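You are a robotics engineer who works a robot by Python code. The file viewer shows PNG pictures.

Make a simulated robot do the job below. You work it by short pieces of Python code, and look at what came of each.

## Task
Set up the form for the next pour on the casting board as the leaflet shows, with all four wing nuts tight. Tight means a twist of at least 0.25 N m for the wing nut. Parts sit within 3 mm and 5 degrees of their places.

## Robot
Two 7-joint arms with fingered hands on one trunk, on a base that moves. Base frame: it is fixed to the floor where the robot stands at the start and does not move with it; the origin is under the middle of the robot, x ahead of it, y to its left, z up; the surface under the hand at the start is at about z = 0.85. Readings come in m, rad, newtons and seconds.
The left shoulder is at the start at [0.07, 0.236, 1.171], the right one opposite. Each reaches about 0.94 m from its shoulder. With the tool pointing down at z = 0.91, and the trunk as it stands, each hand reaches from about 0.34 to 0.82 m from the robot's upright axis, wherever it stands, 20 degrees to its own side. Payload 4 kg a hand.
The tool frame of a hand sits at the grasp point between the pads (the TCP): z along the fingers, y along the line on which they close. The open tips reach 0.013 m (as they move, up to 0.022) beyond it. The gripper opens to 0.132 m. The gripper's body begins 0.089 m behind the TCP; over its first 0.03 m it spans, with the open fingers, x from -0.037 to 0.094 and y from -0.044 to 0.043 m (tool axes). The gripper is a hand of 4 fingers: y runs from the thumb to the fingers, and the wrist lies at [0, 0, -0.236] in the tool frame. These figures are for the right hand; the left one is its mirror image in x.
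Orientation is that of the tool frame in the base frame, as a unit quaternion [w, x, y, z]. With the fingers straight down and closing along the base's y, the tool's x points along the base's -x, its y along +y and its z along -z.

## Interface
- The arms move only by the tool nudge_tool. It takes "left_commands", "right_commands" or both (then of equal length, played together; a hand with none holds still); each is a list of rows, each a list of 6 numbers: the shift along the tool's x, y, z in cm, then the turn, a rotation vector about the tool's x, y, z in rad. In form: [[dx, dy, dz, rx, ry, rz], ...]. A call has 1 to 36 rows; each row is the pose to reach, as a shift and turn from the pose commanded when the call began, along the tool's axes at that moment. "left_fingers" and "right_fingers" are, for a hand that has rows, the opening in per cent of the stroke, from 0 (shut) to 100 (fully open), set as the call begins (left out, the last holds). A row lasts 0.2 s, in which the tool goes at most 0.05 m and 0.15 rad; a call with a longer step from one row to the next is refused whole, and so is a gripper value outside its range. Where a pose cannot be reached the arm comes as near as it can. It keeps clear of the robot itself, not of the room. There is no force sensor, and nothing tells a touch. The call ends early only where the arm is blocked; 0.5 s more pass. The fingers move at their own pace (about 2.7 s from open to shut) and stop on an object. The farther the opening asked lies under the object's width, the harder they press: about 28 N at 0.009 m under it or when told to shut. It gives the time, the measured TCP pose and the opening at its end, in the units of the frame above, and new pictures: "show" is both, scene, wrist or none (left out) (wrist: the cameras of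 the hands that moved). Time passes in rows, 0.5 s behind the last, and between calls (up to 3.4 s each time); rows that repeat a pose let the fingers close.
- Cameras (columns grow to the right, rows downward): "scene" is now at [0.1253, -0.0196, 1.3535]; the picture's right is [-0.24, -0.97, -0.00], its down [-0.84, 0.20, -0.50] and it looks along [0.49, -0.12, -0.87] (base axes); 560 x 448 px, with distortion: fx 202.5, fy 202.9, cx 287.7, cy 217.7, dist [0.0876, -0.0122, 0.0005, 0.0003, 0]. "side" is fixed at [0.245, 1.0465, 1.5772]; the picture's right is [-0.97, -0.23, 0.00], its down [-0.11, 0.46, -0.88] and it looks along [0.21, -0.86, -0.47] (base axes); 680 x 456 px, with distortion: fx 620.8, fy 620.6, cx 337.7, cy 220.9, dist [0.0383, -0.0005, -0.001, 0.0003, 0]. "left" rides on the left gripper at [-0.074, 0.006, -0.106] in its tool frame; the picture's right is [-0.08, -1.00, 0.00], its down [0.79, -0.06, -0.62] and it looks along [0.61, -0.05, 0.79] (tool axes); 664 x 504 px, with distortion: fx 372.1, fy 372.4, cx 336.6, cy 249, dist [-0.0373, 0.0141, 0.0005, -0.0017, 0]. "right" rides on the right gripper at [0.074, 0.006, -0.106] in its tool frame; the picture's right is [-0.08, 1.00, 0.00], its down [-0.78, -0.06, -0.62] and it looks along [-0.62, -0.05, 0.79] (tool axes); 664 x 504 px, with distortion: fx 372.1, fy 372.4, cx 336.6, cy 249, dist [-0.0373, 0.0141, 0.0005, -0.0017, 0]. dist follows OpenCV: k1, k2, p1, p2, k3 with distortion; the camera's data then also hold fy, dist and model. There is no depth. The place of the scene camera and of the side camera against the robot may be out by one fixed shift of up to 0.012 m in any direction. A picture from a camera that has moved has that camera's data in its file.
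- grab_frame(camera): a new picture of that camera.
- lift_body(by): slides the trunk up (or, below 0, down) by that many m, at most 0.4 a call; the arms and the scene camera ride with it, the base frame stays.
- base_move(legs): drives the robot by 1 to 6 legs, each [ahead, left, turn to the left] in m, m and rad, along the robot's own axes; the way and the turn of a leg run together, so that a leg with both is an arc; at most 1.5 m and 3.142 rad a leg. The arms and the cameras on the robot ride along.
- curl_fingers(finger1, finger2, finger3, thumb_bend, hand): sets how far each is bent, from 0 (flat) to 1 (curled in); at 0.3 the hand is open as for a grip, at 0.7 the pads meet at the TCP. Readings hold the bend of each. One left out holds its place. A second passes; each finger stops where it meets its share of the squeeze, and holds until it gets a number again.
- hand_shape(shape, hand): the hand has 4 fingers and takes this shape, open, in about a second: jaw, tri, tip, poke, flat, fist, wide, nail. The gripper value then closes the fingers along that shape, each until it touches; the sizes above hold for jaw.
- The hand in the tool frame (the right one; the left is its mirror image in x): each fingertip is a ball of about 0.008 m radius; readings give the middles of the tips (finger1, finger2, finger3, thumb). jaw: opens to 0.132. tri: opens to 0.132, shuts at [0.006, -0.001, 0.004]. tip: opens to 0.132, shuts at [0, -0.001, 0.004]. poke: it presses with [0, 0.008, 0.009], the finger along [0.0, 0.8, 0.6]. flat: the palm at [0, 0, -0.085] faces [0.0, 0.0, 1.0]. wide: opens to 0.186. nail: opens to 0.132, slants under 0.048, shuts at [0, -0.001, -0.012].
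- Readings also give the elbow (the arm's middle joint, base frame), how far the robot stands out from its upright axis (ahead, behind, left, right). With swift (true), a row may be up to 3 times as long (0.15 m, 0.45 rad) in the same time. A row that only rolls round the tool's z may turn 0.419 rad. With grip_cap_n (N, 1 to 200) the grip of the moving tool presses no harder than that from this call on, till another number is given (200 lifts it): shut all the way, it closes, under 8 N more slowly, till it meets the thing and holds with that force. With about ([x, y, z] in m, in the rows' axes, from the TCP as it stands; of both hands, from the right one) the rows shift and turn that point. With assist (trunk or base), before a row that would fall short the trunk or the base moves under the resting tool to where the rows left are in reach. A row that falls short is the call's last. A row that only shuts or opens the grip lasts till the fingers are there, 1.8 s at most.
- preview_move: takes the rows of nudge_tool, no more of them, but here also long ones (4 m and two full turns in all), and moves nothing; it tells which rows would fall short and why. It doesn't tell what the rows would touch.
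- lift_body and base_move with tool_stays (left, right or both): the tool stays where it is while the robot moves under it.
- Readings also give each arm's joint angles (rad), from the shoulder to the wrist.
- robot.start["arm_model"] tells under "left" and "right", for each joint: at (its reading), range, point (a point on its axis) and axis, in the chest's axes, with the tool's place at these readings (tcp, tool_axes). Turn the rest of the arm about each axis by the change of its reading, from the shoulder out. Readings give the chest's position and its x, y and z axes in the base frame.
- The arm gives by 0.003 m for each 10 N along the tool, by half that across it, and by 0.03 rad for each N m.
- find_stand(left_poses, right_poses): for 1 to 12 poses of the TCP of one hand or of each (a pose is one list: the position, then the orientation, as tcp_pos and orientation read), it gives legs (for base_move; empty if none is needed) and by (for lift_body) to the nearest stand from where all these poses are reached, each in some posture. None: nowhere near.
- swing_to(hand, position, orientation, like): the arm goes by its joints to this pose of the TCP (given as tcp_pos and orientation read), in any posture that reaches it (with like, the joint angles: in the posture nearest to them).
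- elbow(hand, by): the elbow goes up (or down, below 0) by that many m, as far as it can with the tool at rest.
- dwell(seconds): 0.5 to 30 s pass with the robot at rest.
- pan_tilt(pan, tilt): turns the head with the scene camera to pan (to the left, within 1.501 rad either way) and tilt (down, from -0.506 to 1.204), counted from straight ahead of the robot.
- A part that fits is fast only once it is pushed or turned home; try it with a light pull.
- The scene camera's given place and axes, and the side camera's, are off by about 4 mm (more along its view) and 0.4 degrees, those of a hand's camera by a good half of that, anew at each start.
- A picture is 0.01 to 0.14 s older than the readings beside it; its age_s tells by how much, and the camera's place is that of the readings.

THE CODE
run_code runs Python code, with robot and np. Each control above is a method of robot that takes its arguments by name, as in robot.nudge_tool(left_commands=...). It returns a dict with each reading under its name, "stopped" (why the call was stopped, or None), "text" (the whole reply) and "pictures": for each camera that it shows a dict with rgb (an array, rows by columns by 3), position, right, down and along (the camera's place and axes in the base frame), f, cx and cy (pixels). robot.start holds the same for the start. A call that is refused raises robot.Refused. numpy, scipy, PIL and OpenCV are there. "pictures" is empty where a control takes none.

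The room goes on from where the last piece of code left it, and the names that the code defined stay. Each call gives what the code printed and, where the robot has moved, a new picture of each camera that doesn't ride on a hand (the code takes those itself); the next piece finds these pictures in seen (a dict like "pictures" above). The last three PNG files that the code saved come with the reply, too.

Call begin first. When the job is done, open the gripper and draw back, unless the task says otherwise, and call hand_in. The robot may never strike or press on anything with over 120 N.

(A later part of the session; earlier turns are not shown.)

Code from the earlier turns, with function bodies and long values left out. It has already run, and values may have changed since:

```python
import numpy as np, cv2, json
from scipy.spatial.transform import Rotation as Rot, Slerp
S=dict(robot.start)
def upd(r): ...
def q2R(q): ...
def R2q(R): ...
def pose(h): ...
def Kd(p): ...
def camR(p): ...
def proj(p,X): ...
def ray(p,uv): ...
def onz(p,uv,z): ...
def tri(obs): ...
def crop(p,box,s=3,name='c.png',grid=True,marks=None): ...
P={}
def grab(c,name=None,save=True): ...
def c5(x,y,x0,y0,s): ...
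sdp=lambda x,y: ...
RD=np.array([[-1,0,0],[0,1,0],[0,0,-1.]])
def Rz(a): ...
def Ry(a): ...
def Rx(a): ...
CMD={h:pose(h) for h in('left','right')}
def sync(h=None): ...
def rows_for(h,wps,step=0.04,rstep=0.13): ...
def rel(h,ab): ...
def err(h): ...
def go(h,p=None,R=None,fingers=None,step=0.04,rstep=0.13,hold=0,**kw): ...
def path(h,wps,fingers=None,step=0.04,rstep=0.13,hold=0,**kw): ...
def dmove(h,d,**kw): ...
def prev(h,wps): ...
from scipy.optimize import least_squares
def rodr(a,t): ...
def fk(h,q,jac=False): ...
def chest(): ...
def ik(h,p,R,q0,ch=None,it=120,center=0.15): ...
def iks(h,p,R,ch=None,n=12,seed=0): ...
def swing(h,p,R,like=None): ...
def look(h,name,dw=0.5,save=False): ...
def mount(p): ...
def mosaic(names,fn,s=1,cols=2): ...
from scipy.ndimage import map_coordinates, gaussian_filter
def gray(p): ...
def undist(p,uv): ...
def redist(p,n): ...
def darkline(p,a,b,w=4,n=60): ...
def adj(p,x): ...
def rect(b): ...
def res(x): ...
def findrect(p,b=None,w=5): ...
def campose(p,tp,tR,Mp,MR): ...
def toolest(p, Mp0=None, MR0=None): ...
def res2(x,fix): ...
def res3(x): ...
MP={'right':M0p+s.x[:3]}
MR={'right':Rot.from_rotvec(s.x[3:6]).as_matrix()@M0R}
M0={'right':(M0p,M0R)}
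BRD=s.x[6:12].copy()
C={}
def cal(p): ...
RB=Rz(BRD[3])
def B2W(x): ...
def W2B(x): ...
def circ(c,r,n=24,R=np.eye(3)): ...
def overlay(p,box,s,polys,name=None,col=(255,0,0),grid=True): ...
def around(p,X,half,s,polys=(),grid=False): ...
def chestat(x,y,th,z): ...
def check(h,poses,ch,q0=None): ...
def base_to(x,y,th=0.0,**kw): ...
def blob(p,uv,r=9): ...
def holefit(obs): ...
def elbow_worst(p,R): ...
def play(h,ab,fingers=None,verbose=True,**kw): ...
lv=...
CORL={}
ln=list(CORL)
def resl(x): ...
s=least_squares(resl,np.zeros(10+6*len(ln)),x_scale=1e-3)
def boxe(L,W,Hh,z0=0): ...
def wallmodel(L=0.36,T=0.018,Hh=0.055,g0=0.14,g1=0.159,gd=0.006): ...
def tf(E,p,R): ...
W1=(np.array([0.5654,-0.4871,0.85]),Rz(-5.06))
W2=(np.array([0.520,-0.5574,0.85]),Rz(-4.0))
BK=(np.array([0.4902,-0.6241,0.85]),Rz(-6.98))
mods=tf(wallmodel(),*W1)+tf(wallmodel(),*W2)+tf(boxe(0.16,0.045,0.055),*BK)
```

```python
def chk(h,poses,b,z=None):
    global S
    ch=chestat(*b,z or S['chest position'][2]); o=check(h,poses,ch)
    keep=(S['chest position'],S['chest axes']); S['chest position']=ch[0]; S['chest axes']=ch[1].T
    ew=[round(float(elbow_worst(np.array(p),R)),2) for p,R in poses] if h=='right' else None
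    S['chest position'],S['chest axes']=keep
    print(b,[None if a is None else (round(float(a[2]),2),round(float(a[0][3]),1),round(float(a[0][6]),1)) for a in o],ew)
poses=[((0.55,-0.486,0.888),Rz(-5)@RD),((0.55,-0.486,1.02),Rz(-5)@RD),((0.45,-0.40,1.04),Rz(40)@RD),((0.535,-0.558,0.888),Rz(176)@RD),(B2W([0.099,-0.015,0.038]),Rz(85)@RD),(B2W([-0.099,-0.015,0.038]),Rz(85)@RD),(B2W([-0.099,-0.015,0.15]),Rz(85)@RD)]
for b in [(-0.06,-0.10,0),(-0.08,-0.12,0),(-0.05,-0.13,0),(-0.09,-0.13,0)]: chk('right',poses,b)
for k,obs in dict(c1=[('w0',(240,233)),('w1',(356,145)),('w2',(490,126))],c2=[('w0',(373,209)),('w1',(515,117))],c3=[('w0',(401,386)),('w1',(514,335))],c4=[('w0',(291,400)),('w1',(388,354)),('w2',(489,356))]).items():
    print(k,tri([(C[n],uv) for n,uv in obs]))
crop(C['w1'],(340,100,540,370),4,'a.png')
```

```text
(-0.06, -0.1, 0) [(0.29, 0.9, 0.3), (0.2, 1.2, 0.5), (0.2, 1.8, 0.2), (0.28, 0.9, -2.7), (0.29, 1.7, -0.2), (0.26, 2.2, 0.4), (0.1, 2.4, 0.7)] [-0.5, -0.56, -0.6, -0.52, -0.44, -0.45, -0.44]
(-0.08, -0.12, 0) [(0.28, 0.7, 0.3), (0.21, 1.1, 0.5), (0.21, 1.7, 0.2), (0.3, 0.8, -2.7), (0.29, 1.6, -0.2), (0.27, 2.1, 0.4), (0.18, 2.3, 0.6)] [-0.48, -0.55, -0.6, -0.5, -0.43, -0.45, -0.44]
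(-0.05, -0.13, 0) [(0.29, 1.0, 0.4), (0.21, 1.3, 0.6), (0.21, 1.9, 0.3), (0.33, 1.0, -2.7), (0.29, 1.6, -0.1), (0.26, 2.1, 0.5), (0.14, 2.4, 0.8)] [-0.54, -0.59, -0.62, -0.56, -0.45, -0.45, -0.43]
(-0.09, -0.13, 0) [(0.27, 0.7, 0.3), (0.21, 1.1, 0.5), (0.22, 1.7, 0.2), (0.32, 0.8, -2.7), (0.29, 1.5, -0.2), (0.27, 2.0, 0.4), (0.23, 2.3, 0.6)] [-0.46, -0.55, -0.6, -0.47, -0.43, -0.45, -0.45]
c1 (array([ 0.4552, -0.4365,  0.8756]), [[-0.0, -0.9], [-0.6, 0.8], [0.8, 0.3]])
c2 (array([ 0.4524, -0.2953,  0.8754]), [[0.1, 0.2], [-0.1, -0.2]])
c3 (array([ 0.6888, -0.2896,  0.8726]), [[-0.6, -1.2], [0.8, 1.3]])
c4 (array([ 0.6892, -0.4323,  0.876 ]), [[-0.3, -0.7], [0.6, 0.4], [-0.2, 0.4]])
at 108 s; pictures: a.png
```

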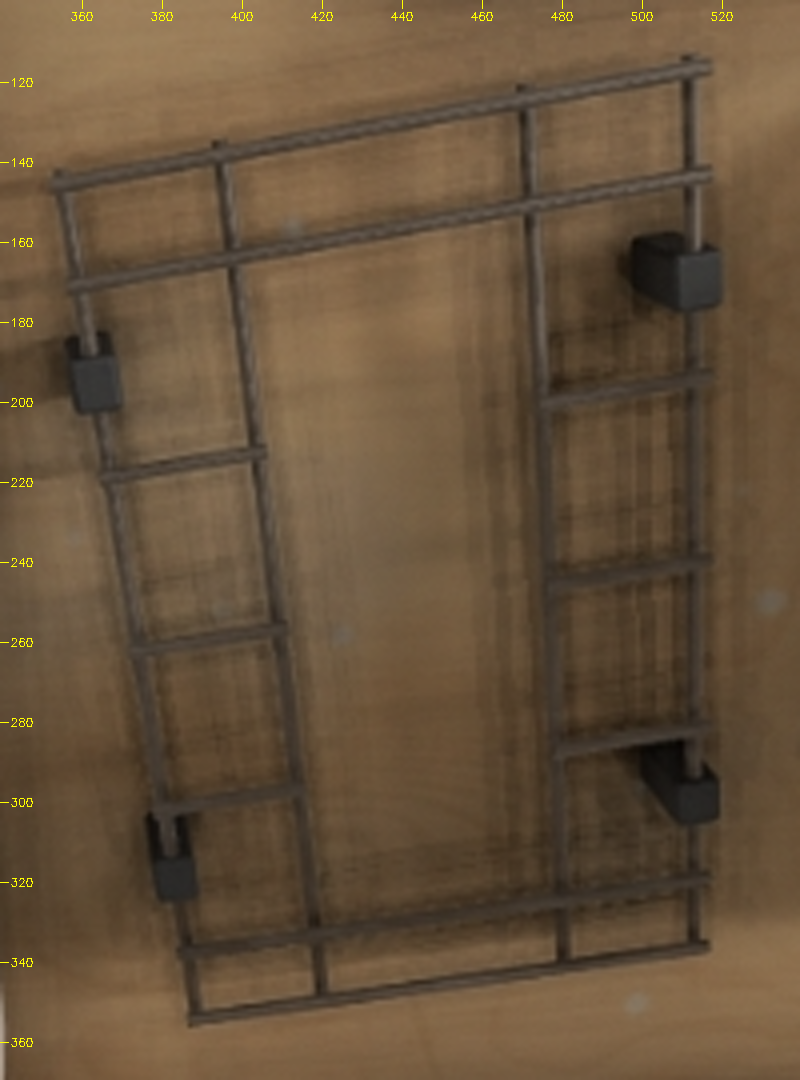

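```python
upd(robot.hand_shape(shape='jaw',hand='right'))
base_to(-0.08,-0.115)
def settle(h,p,R,tol=0.0008,n=3,verbose=True,**kw):
    # closed loop on the averaged readings; returns calibrated picture
    for i in range(n+1):
        q=cal(look(h,'tmp'))
        e=np.array(p)-q['tp']; er=Rot.from_matrix(R@q['tR'].T).as_rotvec()
        if verbose: print(' settle',(e*1000).round(1),np.degrees(er).round(2))
        if (np.linalg.norm(e)<tol and np.linalg.norm(er)<0.004) or i==n: break
        go(h,CMD[h][0]+0.8*e,Rot.from_rotvec(0.8*er).as_matrix()@CMD[h][1],verbose=False,**kw)
    return q
gR=W1[1]@RD; gp=W1[0]+W1[1]@[-0.015,0.001,0.038]
go('right',gp+[0,0,0.06],gR,fingers=34,hold=3)
q=settle('right',gp+[0,0,0.06],gR,tol=0.0012); C['g1']=q
print(S['right_fingertips'],S['right_gripper_width'],S['right_bend'])
overlay(q,(0,0,664,504),2,tf(wallmodel(),*W1),'a.png')
```

```text
base None [-0.0856, -0.1144, -0.0] [0.4804, -0.5411, 1.0984] [0.3691, 0.2531, 1.0995]
right at [0.5505, -0.4905, 0.9472] err [-0.  -5.7 -0.8] [0.01 0.11 0.13] w 0.0456 t 113.6
 settle [0.7 5.  0.3] [-0.03 -0.2  -0.07]
 settle [-0.   0.3 -1.9] [ 0.04 -0.13 -0.01]
 settle [-0.5 -0.2  0.8] [-0.03 -0.15 -0.05]
[[0.0224, 0.0301, 0.0051], [-0.0001, 0.0305, 0.0051], [-0.0233, 0.0298, 0.0044], [0.0005, -0.0336, 0.0031]] 0.0456 [0.57, 0.57, 0.57, 0.56]
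at 116 s; pictures: scene, side, a.png
```

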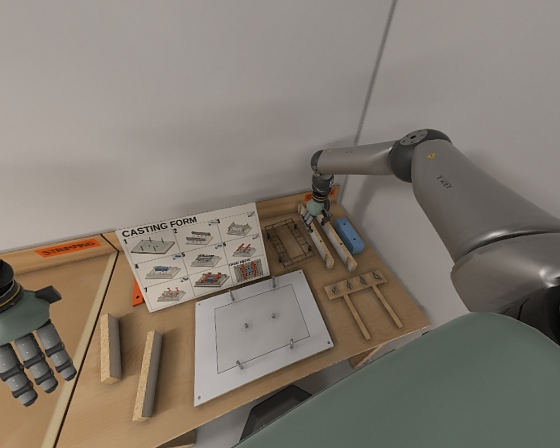

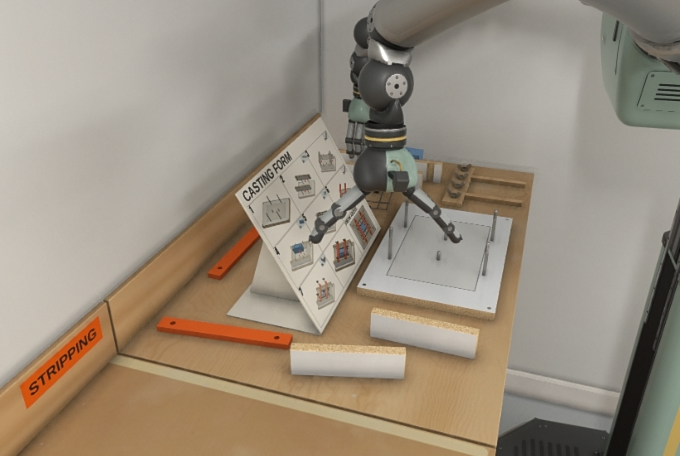

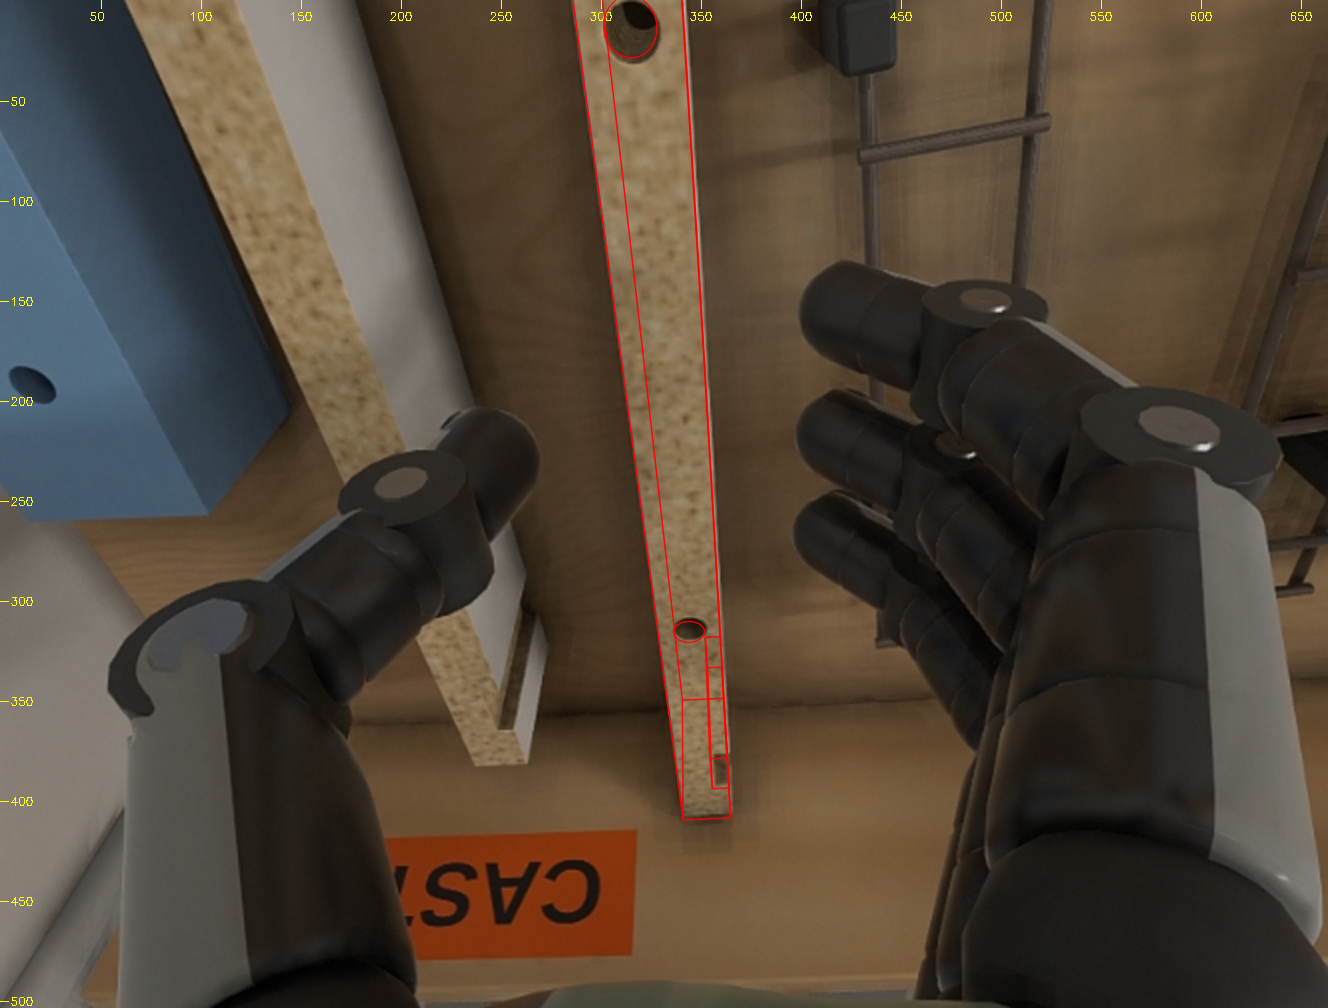

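```python
dmove('right',[0,0,-0.03],fingers=27,step=0.02)
dmove('right',[0,0,-0.03],step=0.015)
q=settle('right',gp,gR,tol=0.001)
def grip(h,f,n=1,**kw):
    r=upd(robot.nudge_tool(**{h+'_commands':[[0,0,0,0,0,0]]*n,h+'_fingers':float(f)},**kw))
    print('grip',r['stopped'],S[h+'_gripper_width'],S[h+'_bend'],(np.array(S[h+'_fingertips'])*1000).round(1).tolist(),err(h)); return r
grip('right',0,n=6)
C['g2']=cal(look('right','g2'))
dmove('right',[0,0,0.02],step=0.007)
C['g3']=cal(look('right','g3')); print(S['right_gripper_width'],S['right_fingertips'])
overlay(C['g2'],(180,0,500,504),2,tf(wallmodel(),*W1),'a.png')
Wh=(C['g2']['tR'].T@(W1[0]-C['g2']['tp']),C['g2']['tR'].T@W1[1])
def inhand(q,T): return q['tp']+q['tR']@T[0],q['tR']@T[1]
overlay(C['g3'],(180,0,500,504),2,tf(wallmodel(),*inhand(C['g3'],Wh)),'b.png')
```

```text
right at [0.5493, -0.4849, 0.9177] err [-1.8 -4.3  1. ] [-0.26 -0.18  0.08] w 0.0346 t 117.1
right at [0.5507, -0.4836, 0.8876] err [-0.4 -3.   0.9] [-0.37 -0.06  0.2 ] w 0.0341 t 117.9
 settle [-1.  -0.6 -1. ] [ 0.22  0.3  -0.04]
 settle [ 0.1 -1.   1.7] [ 0.06 -0.25 -0.02]
 settle [-0.6 -0.2  0.2] [-0.22  0.41  0.02]
 settle [ 0.7  0.5 -0.5] [-0.08 -0.15  0.02]
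grip None 0.0138 [0.67, 0.67, 0.67, 0.65] [[23.3, 13.8, 6.0], [-0.3, 13.7, 4.9], [-23.9, 13.5, 4.5], [-0.6, -17.3, 2.7]] (array([-0.6, -3.7,  0.8]), array([0.07, 0.01, 0.12]))
right at [0.5506, -0.4841, 0.9085] err [ 0.8 -2.1  1. ] [0.07 0.01 0.12] w 0.0139 t 125.1
0.0139 [[0.0233, 0.0129, 0.0055], [-0.0003, 0.0137, 0.0049], [-0.0239, 0.0135, 0.0045], [-0.0006, -0.0173, 0.0027]]
at 126 s; pictures: scene, side, a.png, b.png
```

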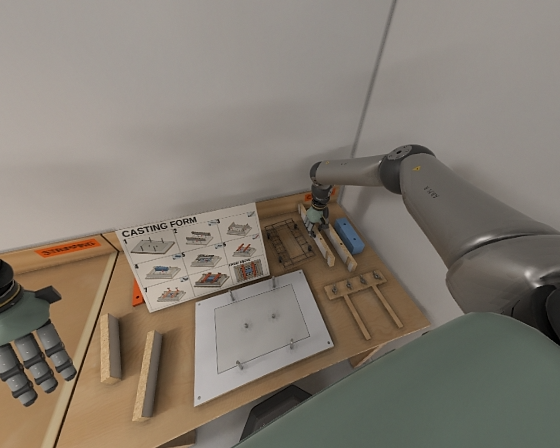

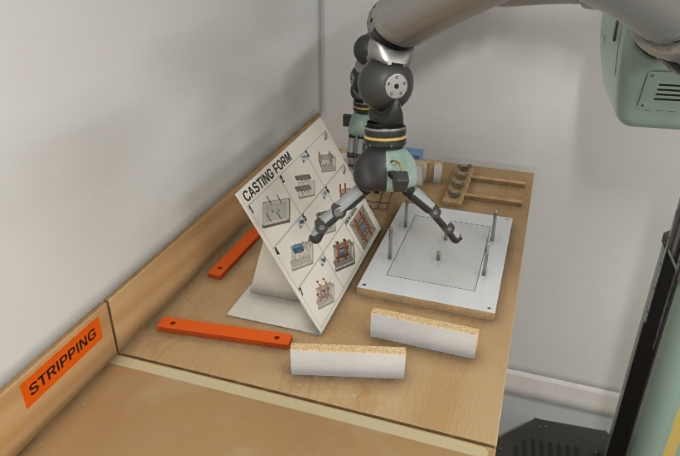

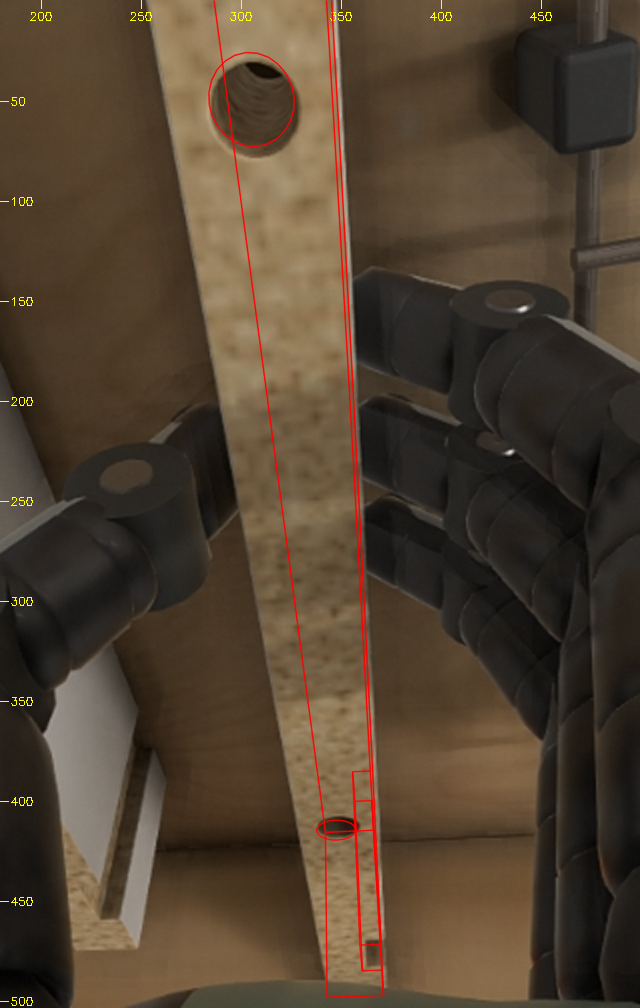

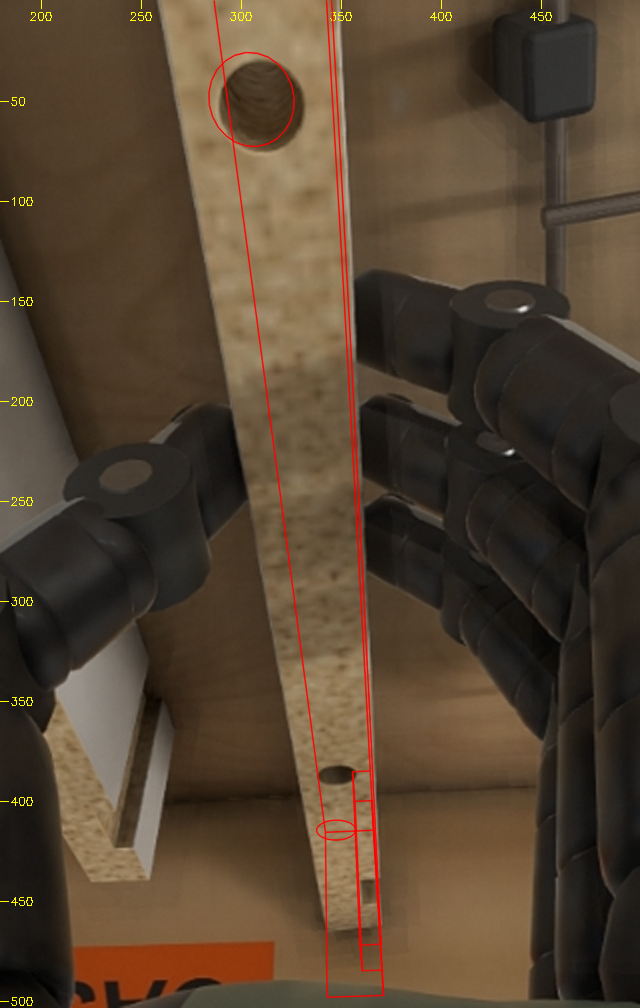

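```python
def edgepts(p,segs,w=4,sp=4,thr=6,sig=0.7,chan=None):
    """segs: list of 3D polylines (world). returns per-sample (seg idx, t, uv_found, normal)"""
    im=p['rgb'].astype(np.float32); im=cv2.GaussianBlur(im,(0,0),sig)
    out=[]; ss=np.arange(-w,w+.01,0.25)
    for k,sg in enumerate(segs):
        sg=np.array(sg); dense=np.linspace(0,len(sg)-1,400)
        Xd=np.c_[[np.interp(dense,np.arange(len(sg)),sg[:,j]) for j in range(3)]].T
        Zc=(Xd-p['position'])@camR(p).T
        ok=(Zc[:,2]>0.02)&(np.abs(Zc[:,0]/Zc[:,2])<1.1)&(np.abs(Zc[:,1]/Zc[:,2])<0.9)
        if ok.sum()<3: continue
        Xd=Xd[ok]; dn=dense[ok]; uv=proj(p,Xd); L=np.r_[0,np.cumsum(np.linalg.norm(np.diff(uv,axis=0),axis=1))]
        for s_ in np.arange(sp/2,L[-1]-sp/2+.01,sp):
            i=int(np.clip(np.searchsorted(L,s_),1,len(uv)-2)); x=uv[i]
            if not(w+2<x[0]<im.shape[1]-w-3 and w+2<x[1]<im.shape[0]-w-3): continue
            d=uv[i+1]-uv[i-1]; d/=np.linalg.norm(d)+1e-9; nn=np.array([-d[1],d[0]])
            pr=0
            for kk in(-1.5,0,1.5):
                c=(x+kk*d+ss[:,None]*nn).astype(np.float32)
                pr=pr+np.c_[[map_coordinates(im[:,:,j],c[:,::-1].T,order=1) for j in range(3)]].T/3
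            g=np.linalg.norm(pr[4:]-pr[:-4],axis=1)/np.sqrt(3); sc_=ss[2:-2]
            j=np.argmax(g)
            if g[j]<thr or j<2 or j>len(g)-3: continue
            a,b=max(0,j-4),min(len(g),j+5); wv=np.clip(g[a:b]-0.6*g[j],0,None)
            out.append((k,dn[i],x+nn*(wv*sc_[a:b]).sum()/wv.sum(),nn))
    return out
def segpt(sg,t):
    sg=np.array(sg); return np.array([np.interp(t,np.arange(len(sg)),sg[:,j]) for j in range(3)])
def fitpose(views,T,ws=(6,3,2),prior=(0.01,0.1),pts=None,verbose=True,free=None,thr=6):
    """views: list of (cam, segs in object frame). T=(p,R) world. pts: list of (cam, X_obj, uv)"""
    p0,R0_=np.array(T[0]),T[1]; x=np.zeros(6)
    pri=np.r_[[prior[0]]*3,[prior[1]]*3] if len(prior)==2 else np.array(prior)
    get=lambda x:(p0+R0_@x[:3],R0_@Rot.from_rotvec(x[3:]).as_matrix())
    for w in ws:
        D=[]
        for cam,segs in views:
            e=edgepts(cam,tf(segs,*get(x)),w=w,thr=thr)
            if e: D.append((cam,np.array([segpt(segs[k],t) for k,t,_,_ in e]),np.array([a[2] for a in e]),np.array([a[3] for a in e])))
        def f(x):
            p,R=get(x); o=[((proj(cam,X@R.T+p)-uv)*nn).sum(1) for cam,X,uv,nn in D]
            if pts: o+=[3*(proj(cam,R@np.array(X)+p)[0]-uv) for cam,X,uv in pts]
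            return np.concatenate(o+[0.5*x/pri])
        s=least_squares(f,x,loss='soft_l1',f_scale=0.4,x_scale=[1e-3]*3+[1e-2]*3); x=s.x
    r=s.fun[:-6]
    if verbose:
        sd=np.sqrt(np.diag(np.linalg.inv(s.jac.T@s.jac)))*0.5
        print('fit n',len(r),'med',np.median(np.abs(r)).round(2),'d',(x[:3]*1000).round(1),np.degrees(x[3:]).round(2),'sd',(sd[:3]*1000).round(2),np.degrees(sd[3:]).round(2))
    return get(x)
def wall_top(L=0.36,T=0.018,Hh=0.055): 
    return [np.array([[-0.139,-T/2,Hh],[0.179,-T/2,Hh]]),np.array([[-0.139,T/2,Hh],[0.139,T/2,Hh]]),np.array([[0.18,-T/2,Hh],[0.18,T/2,Hh]])]+[circ((x,0,Hh),0.0046) for x in(-0.075,0.075)]
q=C['g3']; T0=inhand(q,Wh)
T1=fitpose([],T0,ws=(1,),pts=[(q,(-0.075,0,0.055),(310,52)),(q,(0.075,0,0.055),(348,386)),(q,(0.18,0,0.055),(355,463))],prior=(0.01,0.01,0.01,0.01,0.2,0.1))
T1=fitpose([(q,wall_top())],T1)
print(T1[0],Rot.from_matrix(T1[1]).as_euler('ZYX',degrees=True),'ends',T1[0]+T1[1]@[0.18,0,0],T1[0]+T1[1]@[-0.18,0,0])
overlay(q,(180,0,500,504),2,tf(wall_top(),*T1),'b.png')
q=C['g2']; T2=fitpose([(q,wall_top())],W1); print(T2[0],Rot.from_matrix(T2[1]).as_euler('ZYX',degrees=True))
```

```text
fit n 6 med 0.06 d [ -1.7   0.1 -11.1] [-0.    3.29 -0.21] sd [0.15 0.56 0.23] [0.57 0.08 0.06]
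fit n 264 med 0.2 d [-1.8 -4.   4.3] [-4.74  0.93  0.12] sd [0.08 1.48 0.16] [1.57 0.06 0.02]
[ 0.5624 -0.4909  0.8629] [-5.1863  4.2784 -4.8136] ends [ 0.7412 -0.5071  0.8495] [ 0.3836 -0.4746  0.8763]
fit n 274 med 0.26 d [-0.8 -4.1  1.6] [-4.86  1.24  0.04] sd [0.09 1.74 0.21] [1.85 0.08 0.03]
[ 0.5643 -0.4911  0.8516] [-5.0749  1.2394 -4.8618]
at 126 s; pictures: b.png
```

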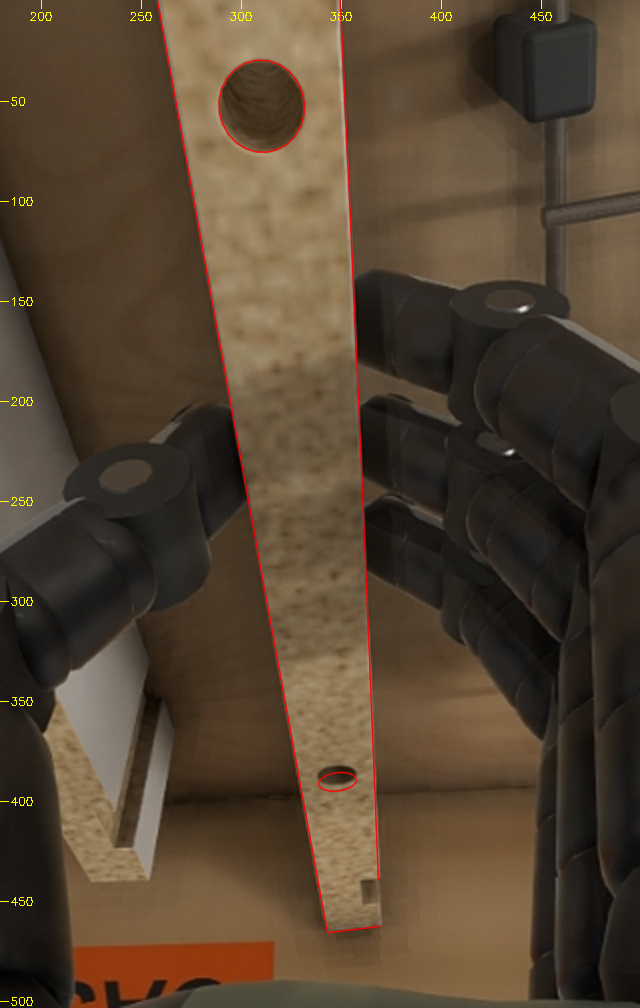

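```python
dmove('right',[0,0,-0.015],step=0.005)
C['g4']=q=cal(look('right','g4'))
def holes_pose(q,T,rr=(30,10)):
    out=[]
    for x,r in zip((-0.075,0.075),rr):
        u=proj(q,T[0]+T[1]@[x,0,0.055])[0]
        out.append(u)
    return out
crop(q,(180,0,500,504),2,'a.png')
dmove('right',[0,0,-0.004],step=0.002)
C['g5']=q=cal(look('right','g5'))
overlay(q,(180,0,500,504),2,tf(wall_top(),*W1),'b.png')
print(q['tp'])
```

```text
right at [0.5502, -0.4855, 0.8957] err [ 0.4 -3.5  3.2] [-0.07 -0.44  0.12] w 0.0141 t 126.7
right at [0.5502, -0.486, 0.8952] err [ 0.4 -4.   6.7] [ 0.05 -0.45  0.23] w 0.0143 t 127.8
[ 0.5507 -0.486   0.8957]
at 128 s; pictures: scene, side, a.png, b.png
```

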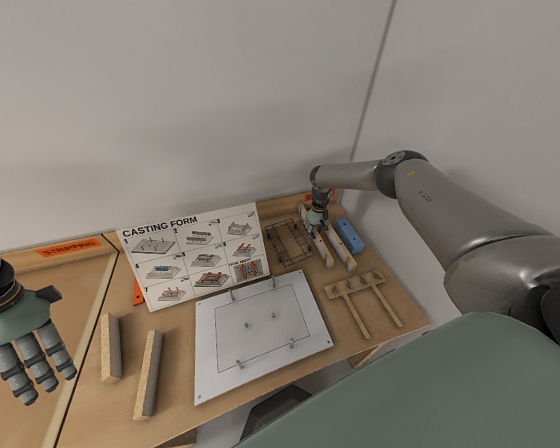

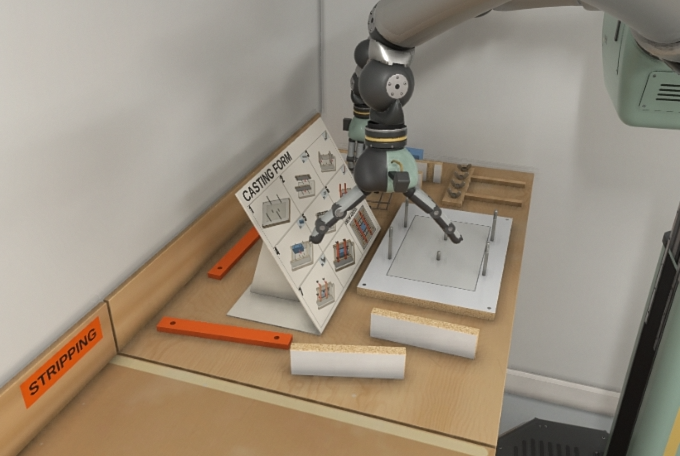

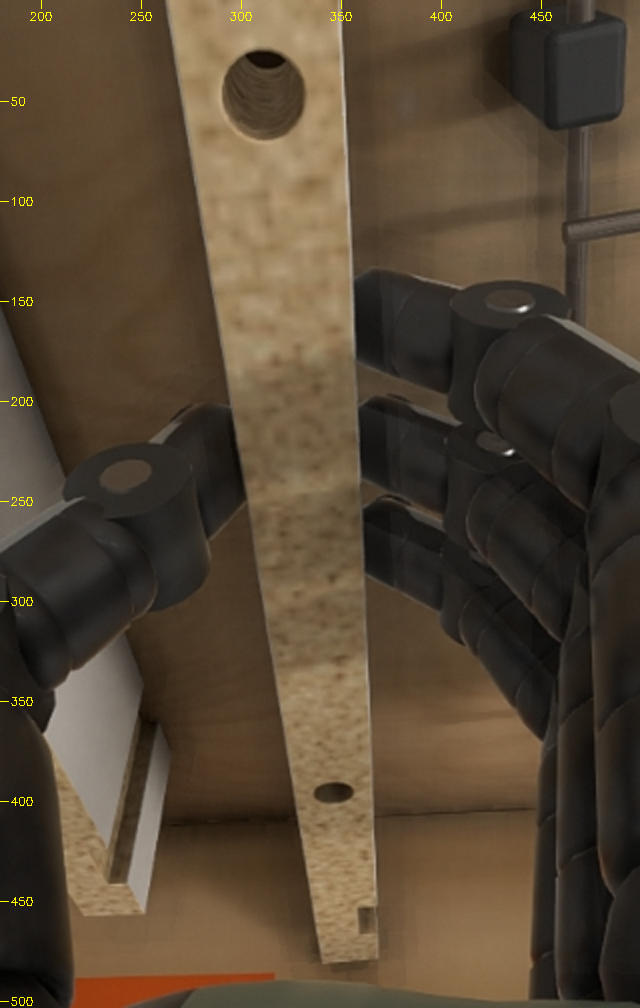

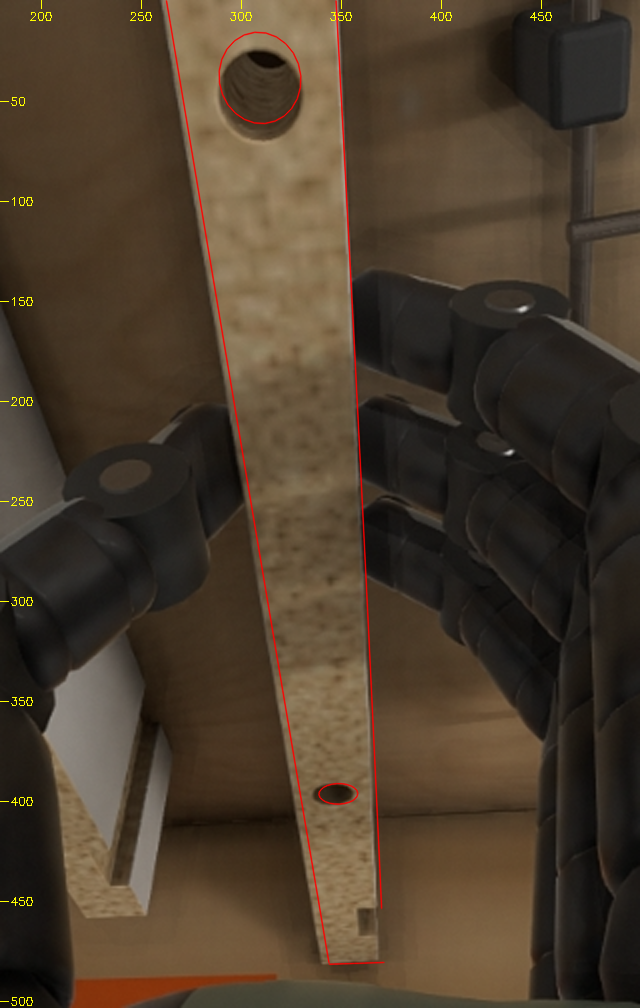

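```python
def ellc(q,uv,r):
    # centre of a hole seen as a darker ellipse; radial edge search
    g=cv2.GaussianBlur(q['rgb'].astype(np.float32).mean(2),(0,0),0.8); c=np.array(uv,float); rx,ry=r
    for it,w in enumerate((0.45,0.2)):
        pts=[]
        for a in np.linspace(0,2*np.pi,48,endpoint=False):
            d=np.array([rx*np.cos(a),ry*np.sin(a)]); ss=np.linspace(1-w,1+w,41); xy=c+ss[:,None]*d
            if xy.min()<1 or xy[:,1].max()>502: continue
            pr=map_coordinates(g,xy[:,::-1].T,order=1); gr=pr[4:]-pr[:-4]; pts.append(xy[2+np.argmax(gr)])
        pts=np.array(pts,np.float32)
        for k in range(3):
            (cx,cy),(A,B),ang=cv2.fitEllipse(pts); Rr=Rz(-ang)[:2,:2]; u=(pts-[cx,cy])@Rr.T; e=np.abs(np.hypot(u[:,0]/(A/2),u[:,1]/(B/2))-1)
            pts=pts[e<max(0.02,np.percentile(e,88))]
        c=np.array([cx,cy]); rx=np.ptp(pts[:,0])/2; ry=np.ptp(pts[:,1])/2
    return c,(rx,ry)
def trk(q,a,b):
    a,ra=ellc(q,a,(21,22)); b,rb=ellc(q,b,(10,5)); print('tcp z',q['tp'][2].round(4),a.round(1),np.round(ra,1),b.round(1),np.round(rb,1),S['right_gripper_width']); return a,b
a,b=trk(C['g5'],(310,47),(345,396))
for i in range(5):
    dmove('right',[0,0,0.005],verbose=False); q=C['t%d'%i]=cal(look('right','t%d'%i)); a,b=trk(q,a,b)
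mosaic([crop(C['t%d'%i],(240,0,400,504),2,None) for i in range(5)],'a.png',cols=5)
```

```text
tcp z 0.8957 [309.8  47. ] [20.5 22.5] [346.1 396.5] [9.5 5.4] 0.0144
tcp z 0.8954 [310.7  46.9] [21.  22.5] [345.9 396.3] [9.4 5. ] 0.0144
tcp z 0.8997 [310.8  48.7] [21.1 22.6] [346.6 393.4] [9.8 5.1] 0.0143
tcp z 0.9042 [310.5  50.7] [21.1 22.6] [347.  390.3] [9.6 5. ] 0.0142
tcp z 0.9086 [308.6  51.8] [21. 23.] [347.9 388.9] [9.3 4.9] 0.0143
tcp z 0.9137 [308.5  51.8] [21.  22.9] [347.9 388.8] [9.4 4.6] 0.0143
at 134 s; pictures: scene, side, a.png
```

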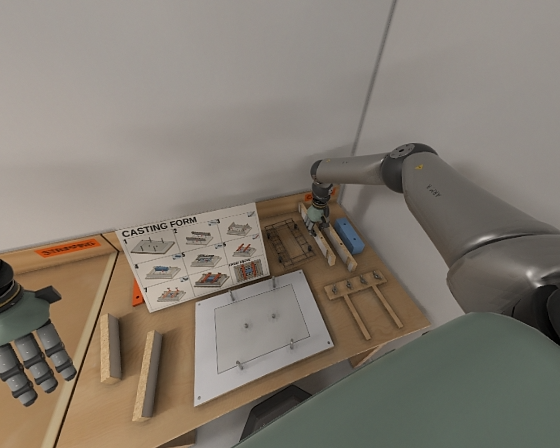

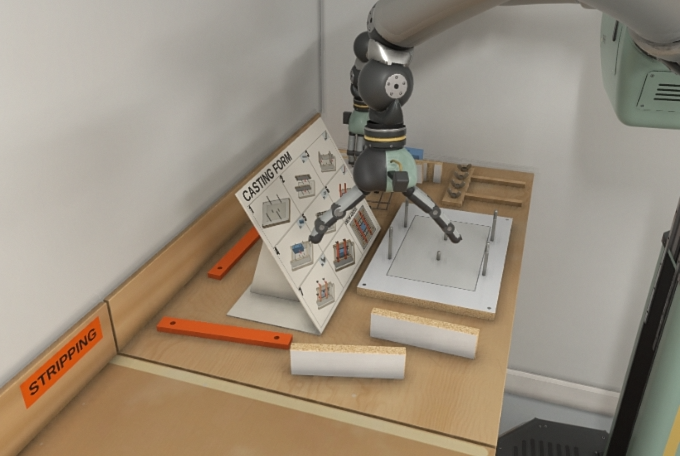

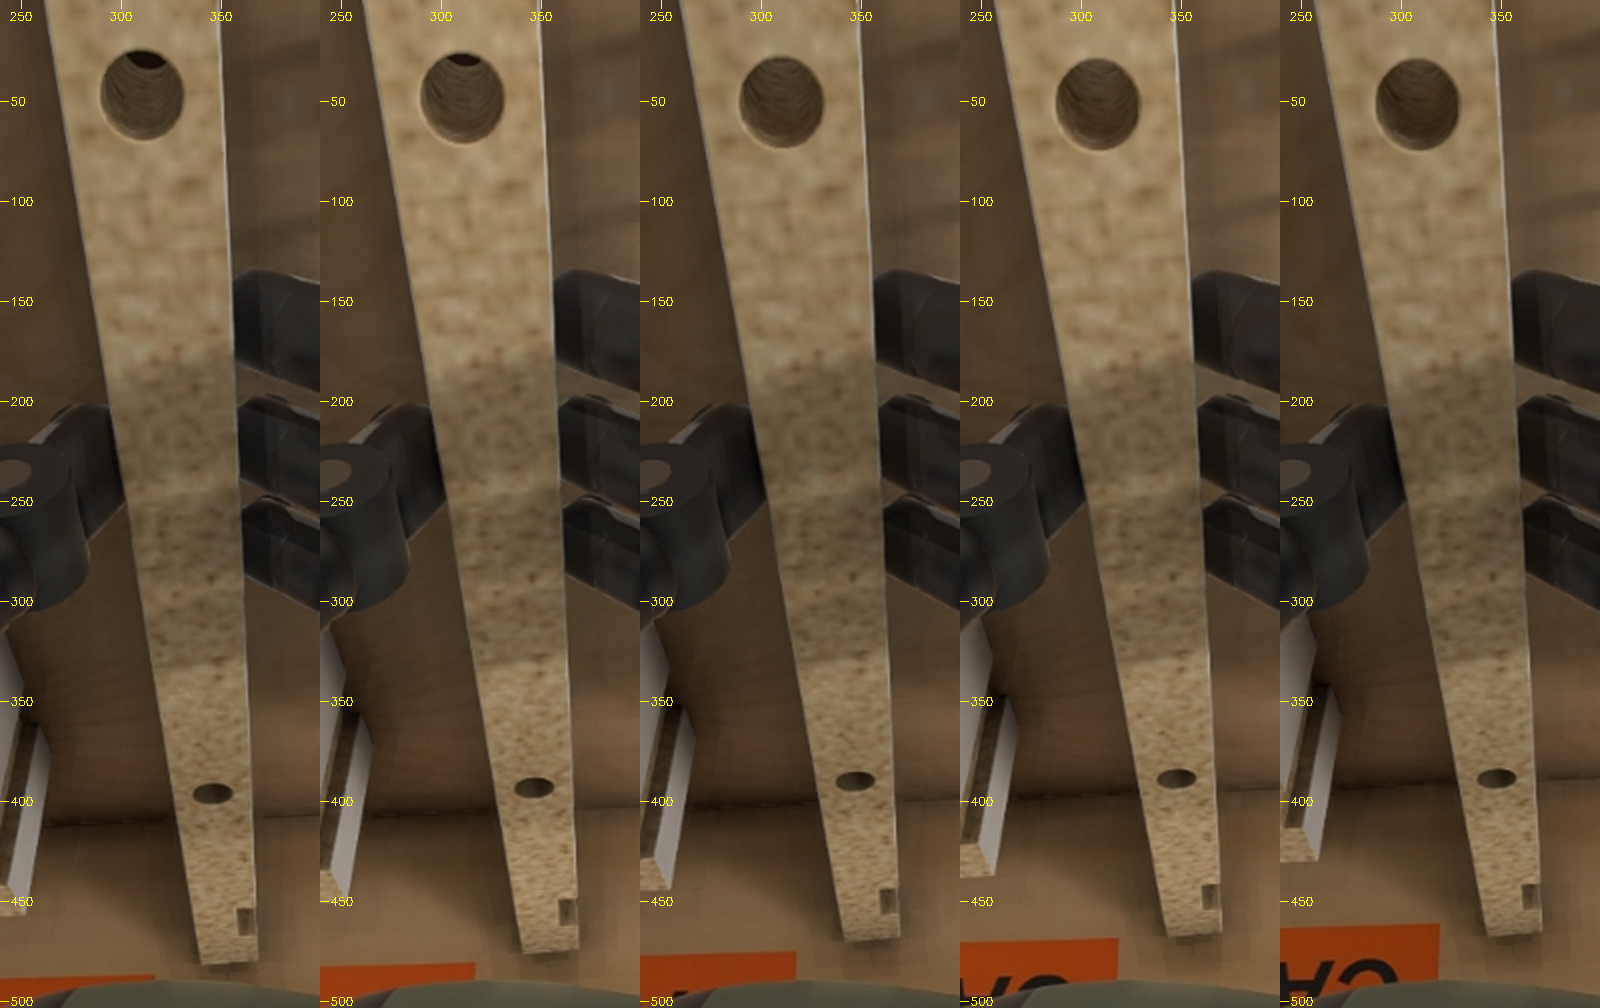

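```python
LF=np.array([[0.639,0.1616,1.125],[0.598,-0.250,1.127],[0.453,-0.241,0.855],[0.490,0.178,0.855]])
def lfdist(X):
    X=np.atleast_2d(X); u,v=np.meshgrid(np.linspace(0,1,42),np.linspace(0,1,32)); u=u.ravel()[:,None]; v=v.ravel()[:,None]
    G=(LF[0]*(1-u)+LF[1]*u)*(1-v)+(LF[3]*(1-u)+LF[2]*u)*v
    return np.linalg.norm(X[:,None]-G[None],axis=2).min()
def carrycheck(h,wps,T,L=0.18):
    d=[];e=[]
    for p,R in rows_for(h,wps,0.02,0.07):
        o,Ro=p+R@T[0],R@T[1]
        X=np.array([o+Ro@[x,0,z] for x in np.linspace(-L,L,9) for z in (0,0.055)]); d.append(lfdist(X)); e.append(elbow_worst(p,R))
    print('leaflet',min(d),'elbow',min(e))
Rt=Ry(-3.3)@RD
wps=[((0.55,-0.486,1.03),Rz(-5)@Rt),((0.42,-0.42,1.03),Rz(0)@Rt),((0.33,-0.31,1.03),Rz(42)@Rt),((0.34,-0.19,1.03),Rz(85)@Rt)]
carrycheck('right',wps,Wh); prev('right',wps)
```

```text
leaflet 0.009380419395860325 elbow -0.621269685039239
every row is in reach
right fingertips at the last pose, as now bent (base frame): [[0.325, -0.214, 1.024], [0.327, -0.191, 1.025], [0.328, -0.168, 1.027], [0.357, -0.194, 1.027]]
at 134 s; pictures: scene, side
```

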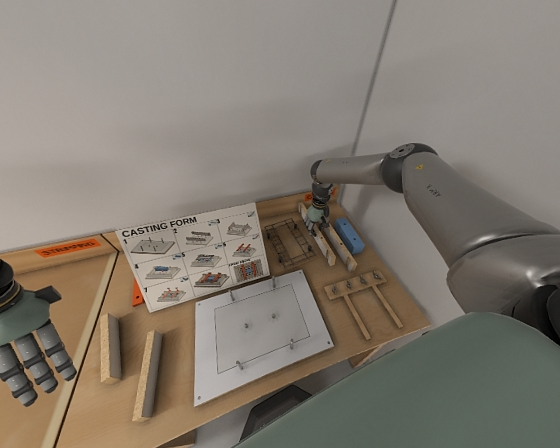

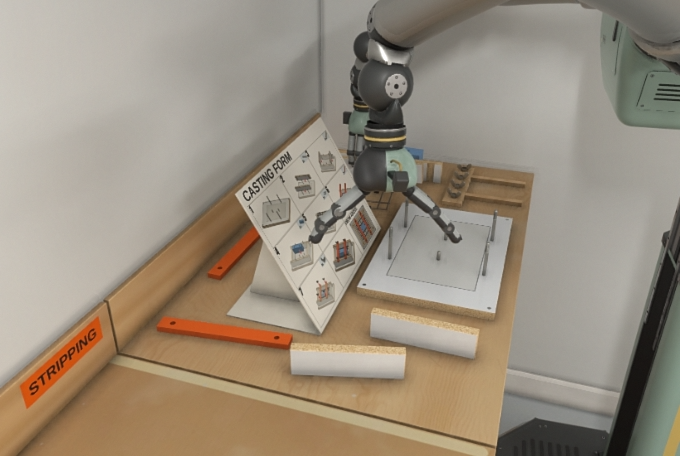

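```python
wps=[((0.55,-0.486,1.04),Rz(-5)@Rt),((0.42,-0.40,1.04),Rz(-5)@Rt),((0.31,-0.31,1.04),Rz(0)@Rt),((0.28,-0.25,1.04),Rz(45)@Rt),((0.32,-0.19,1.04),Rz(85)@Rt)]
carrycheck('right',wps,Wh); prev('right',wps)
path('right',wps[:1],step=0.015)
q=C['t5']=cal(look('right','t5')); a,b=trk(q,a,b)
path('right',wps[1:],step=0.02,rstep=0.08)
q=C['t6']=cal(look('right','t6',dw=1)); a,b=trk(q,a,b)
crop(q,(0,0,664,504),2,'a.png')
```

```text
leaflet 0.038189235763937346 elbow -0.613875324475559
every row is in reach
right fingertips at the last pose, as now bent (base frame): [[0.305, -0.214, 1.034], [0.307, -0.191, 1.035], [0.308, -0.168, 1.037], [0.337, -0.194, 1.037]]
right at [0.5484, -0.4897, 1.0407] err [-1.6 -3.7  0.7] [-0.08  0.21  0.18] w 0.0143 t 136.0
tcp z 1.0409 [308.2  52.5] [20.6 23. ] [348.  388.6] [9.4 4.9] 0.0143
right at [0.3204, -0.1916, 1.0411] err [ 0.4 -1.6  1.1] [-0.06 -0.02  0.13] w 0.0143 t 143.9
tcp z 1.0402 [307.8  54.1] [21.1 22.5] [348.3 387.2] [9.2 5.1] 0.0143
at 145 s; pictures: scene, side, a.png
```

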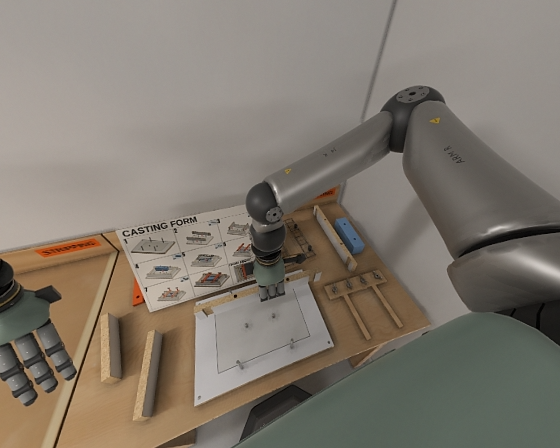

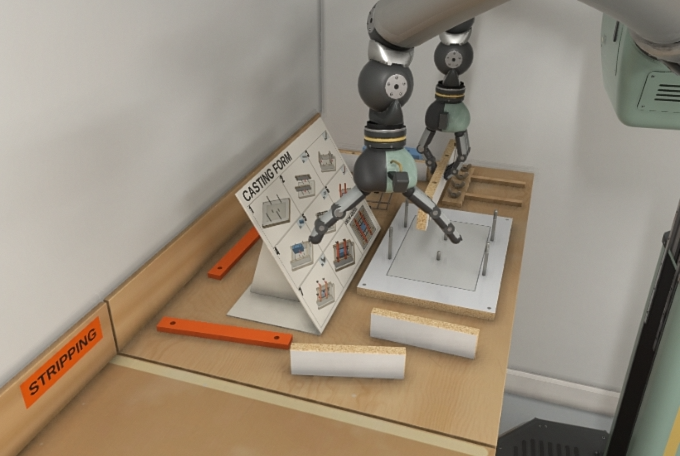

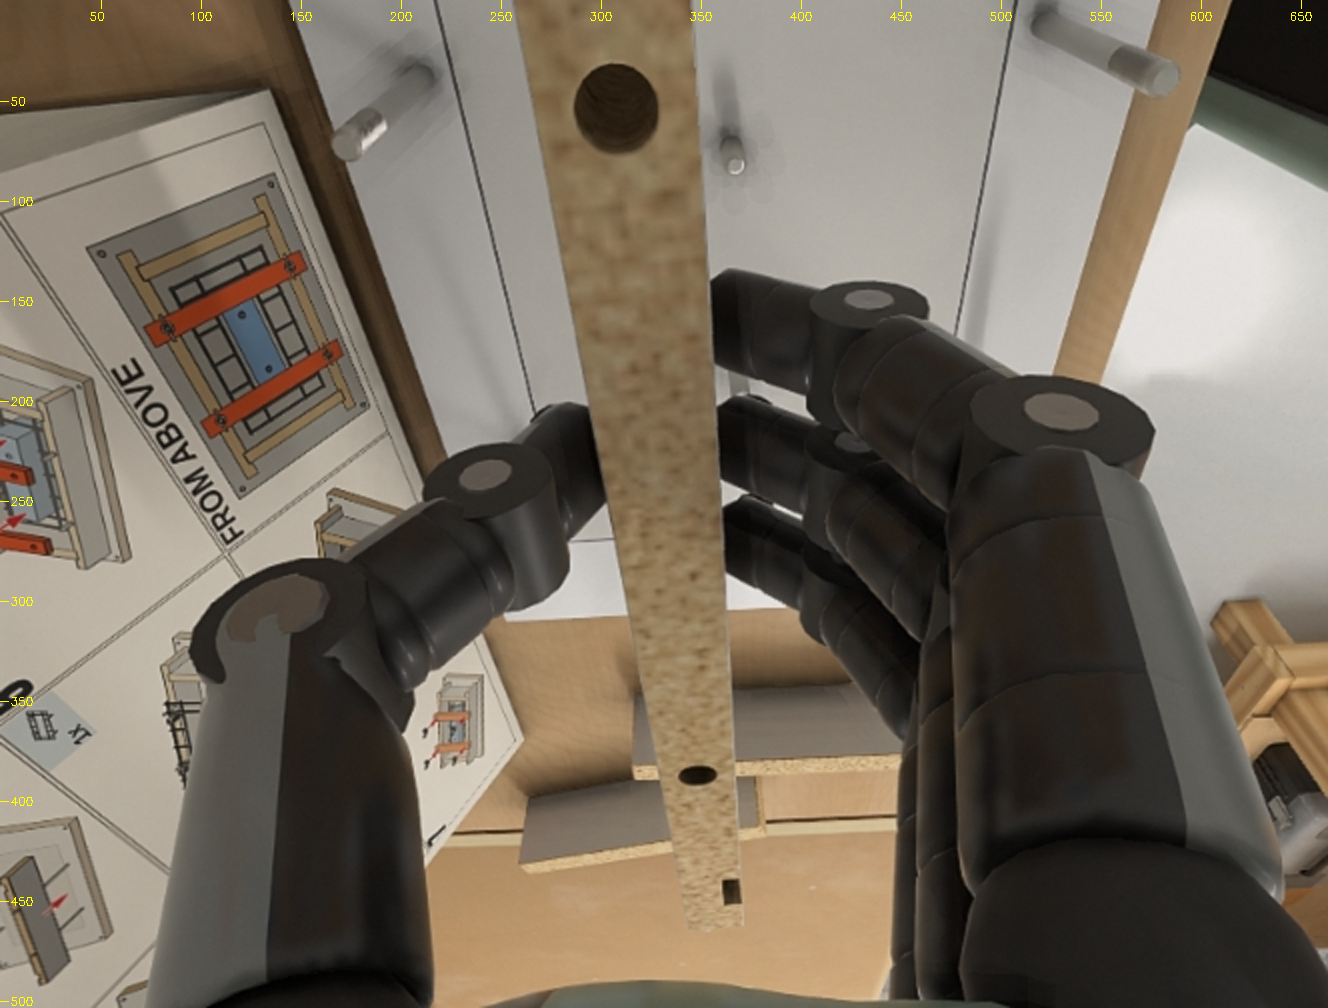

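```python
def lookpose(h,cpos,target):
    d=np.array(target,float)-cpos; d/=np.linalg.norm(d)
    az=np.degrees(np.arctan2(d[1],d[0])); el=np.degrees(np.arccos(-d[2]))
    R=Rz(az+4.5)@Ry(38-el)@RD if h=='right' else Rz(az+4.5)@Ry(38-el)@Rz(180)@RD
    if h=='left': R=Rz(-9)@R
    return np.array(cpos)-R@MP[h],R
def wallpts(q,a,b): return [(q,(-0.075,0,0.055),a),(q,(0.075,0,0.055),b)]
def wall_lines(T=0.018,Hh=0.055): return [np.array([[-0.139,-T/2,Hh],[0.179,-T/2,Hh]]),np.array([[-0.139,T/2,Hh],[0.139,T/2,Hh]]),np.array([[0.18,-T/2,Hh],[0.18,T/2,Hh]])]
T0=inhand(q,Wh)
T1=fitpose([],T0,ws=(1,),pts=wallpts(q,a,b)+[(q,(0.18,0,0.055),(357,464))],prior=(0.01,0.01,0.01,0.01,0.2,0.1))
print(T1[0],Rot.from_matrix(T1[1]).as_euler('ZYX',degrees=True))
def tohand(q,T): return (q['tR'].T@(T[0]-q['tp']),q['tR'].T@T[1])
Wh1=tohand(q,T1); print(Wh1[0])
def toolfor(Th,p,R): 
    Rt_=R@Th[1].T; return np.array(p)-Rt_@Th[0],Rt_
tgtR=RB@Rz(90)
tp_,tR_=toolfor(Wh1,B2W([0.099,0,0.078+0.02]),tgtR); print(tp_)
go('right',tp_+[0,0,0.02],tR_,step=0.02); go('right',tp_,tR_,step=0.01)
lp,lR=lookpose('left',np.array([0.19,0.07,1.07]),B2W([0.099,0.03,0.07])); print(lp,Rot.from_matrix(lR@RD.T).as_euler('ZYX',degrees=True))
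prev('left',[(lp+[0,0.1,0.05],lR),(lp,lR)])
```

```text
fit n 6 med 0.06 d [ -1.3   0.1 -10.6] [-0.    3.24  0.2 ] sd [0.15 0.55 0.23] [0.57 0.08 0.05]
[ 0.3219 -0.1741  0.9926] [85.2531 -0.1819 -0.1268]
[-0.0146 -0.0005  0.0486]
[ 0.3991 -0.1722  1.0137]
right at [0.3989, -0.1733, 1.0337] err [-0.2 -1.1  0. ] [ 0.08 -0.09  0.26] w 0.014 t 146.4
right at [0.3979, -0.1741, 1.0148] err [-1.2 -1.9  1.1] [ 0.08 -0.09  0.26] w 0.0139 t 147.1
[ 0.27   -0.0092  1.01  ] [133.0658  27.482   -0.    ]
left hand would fall short: row 1, 2 (row 1: joint 4 at its end (1 is at the shoulder); short by 0.036 m and 0.14 rad; another posture of the arm reaches the last pose; with assist the robot looks for a place from which the rows are in reach)
left fingertips at the last pose, as now bent (base frame): [[0.177, -0.061, 1.011], [0.191, -0.076, 1.021], [0.205, -0.091, 1.032], [0.34, 0.065, 1.024]]
at 147 s; pictures: scene, side
```

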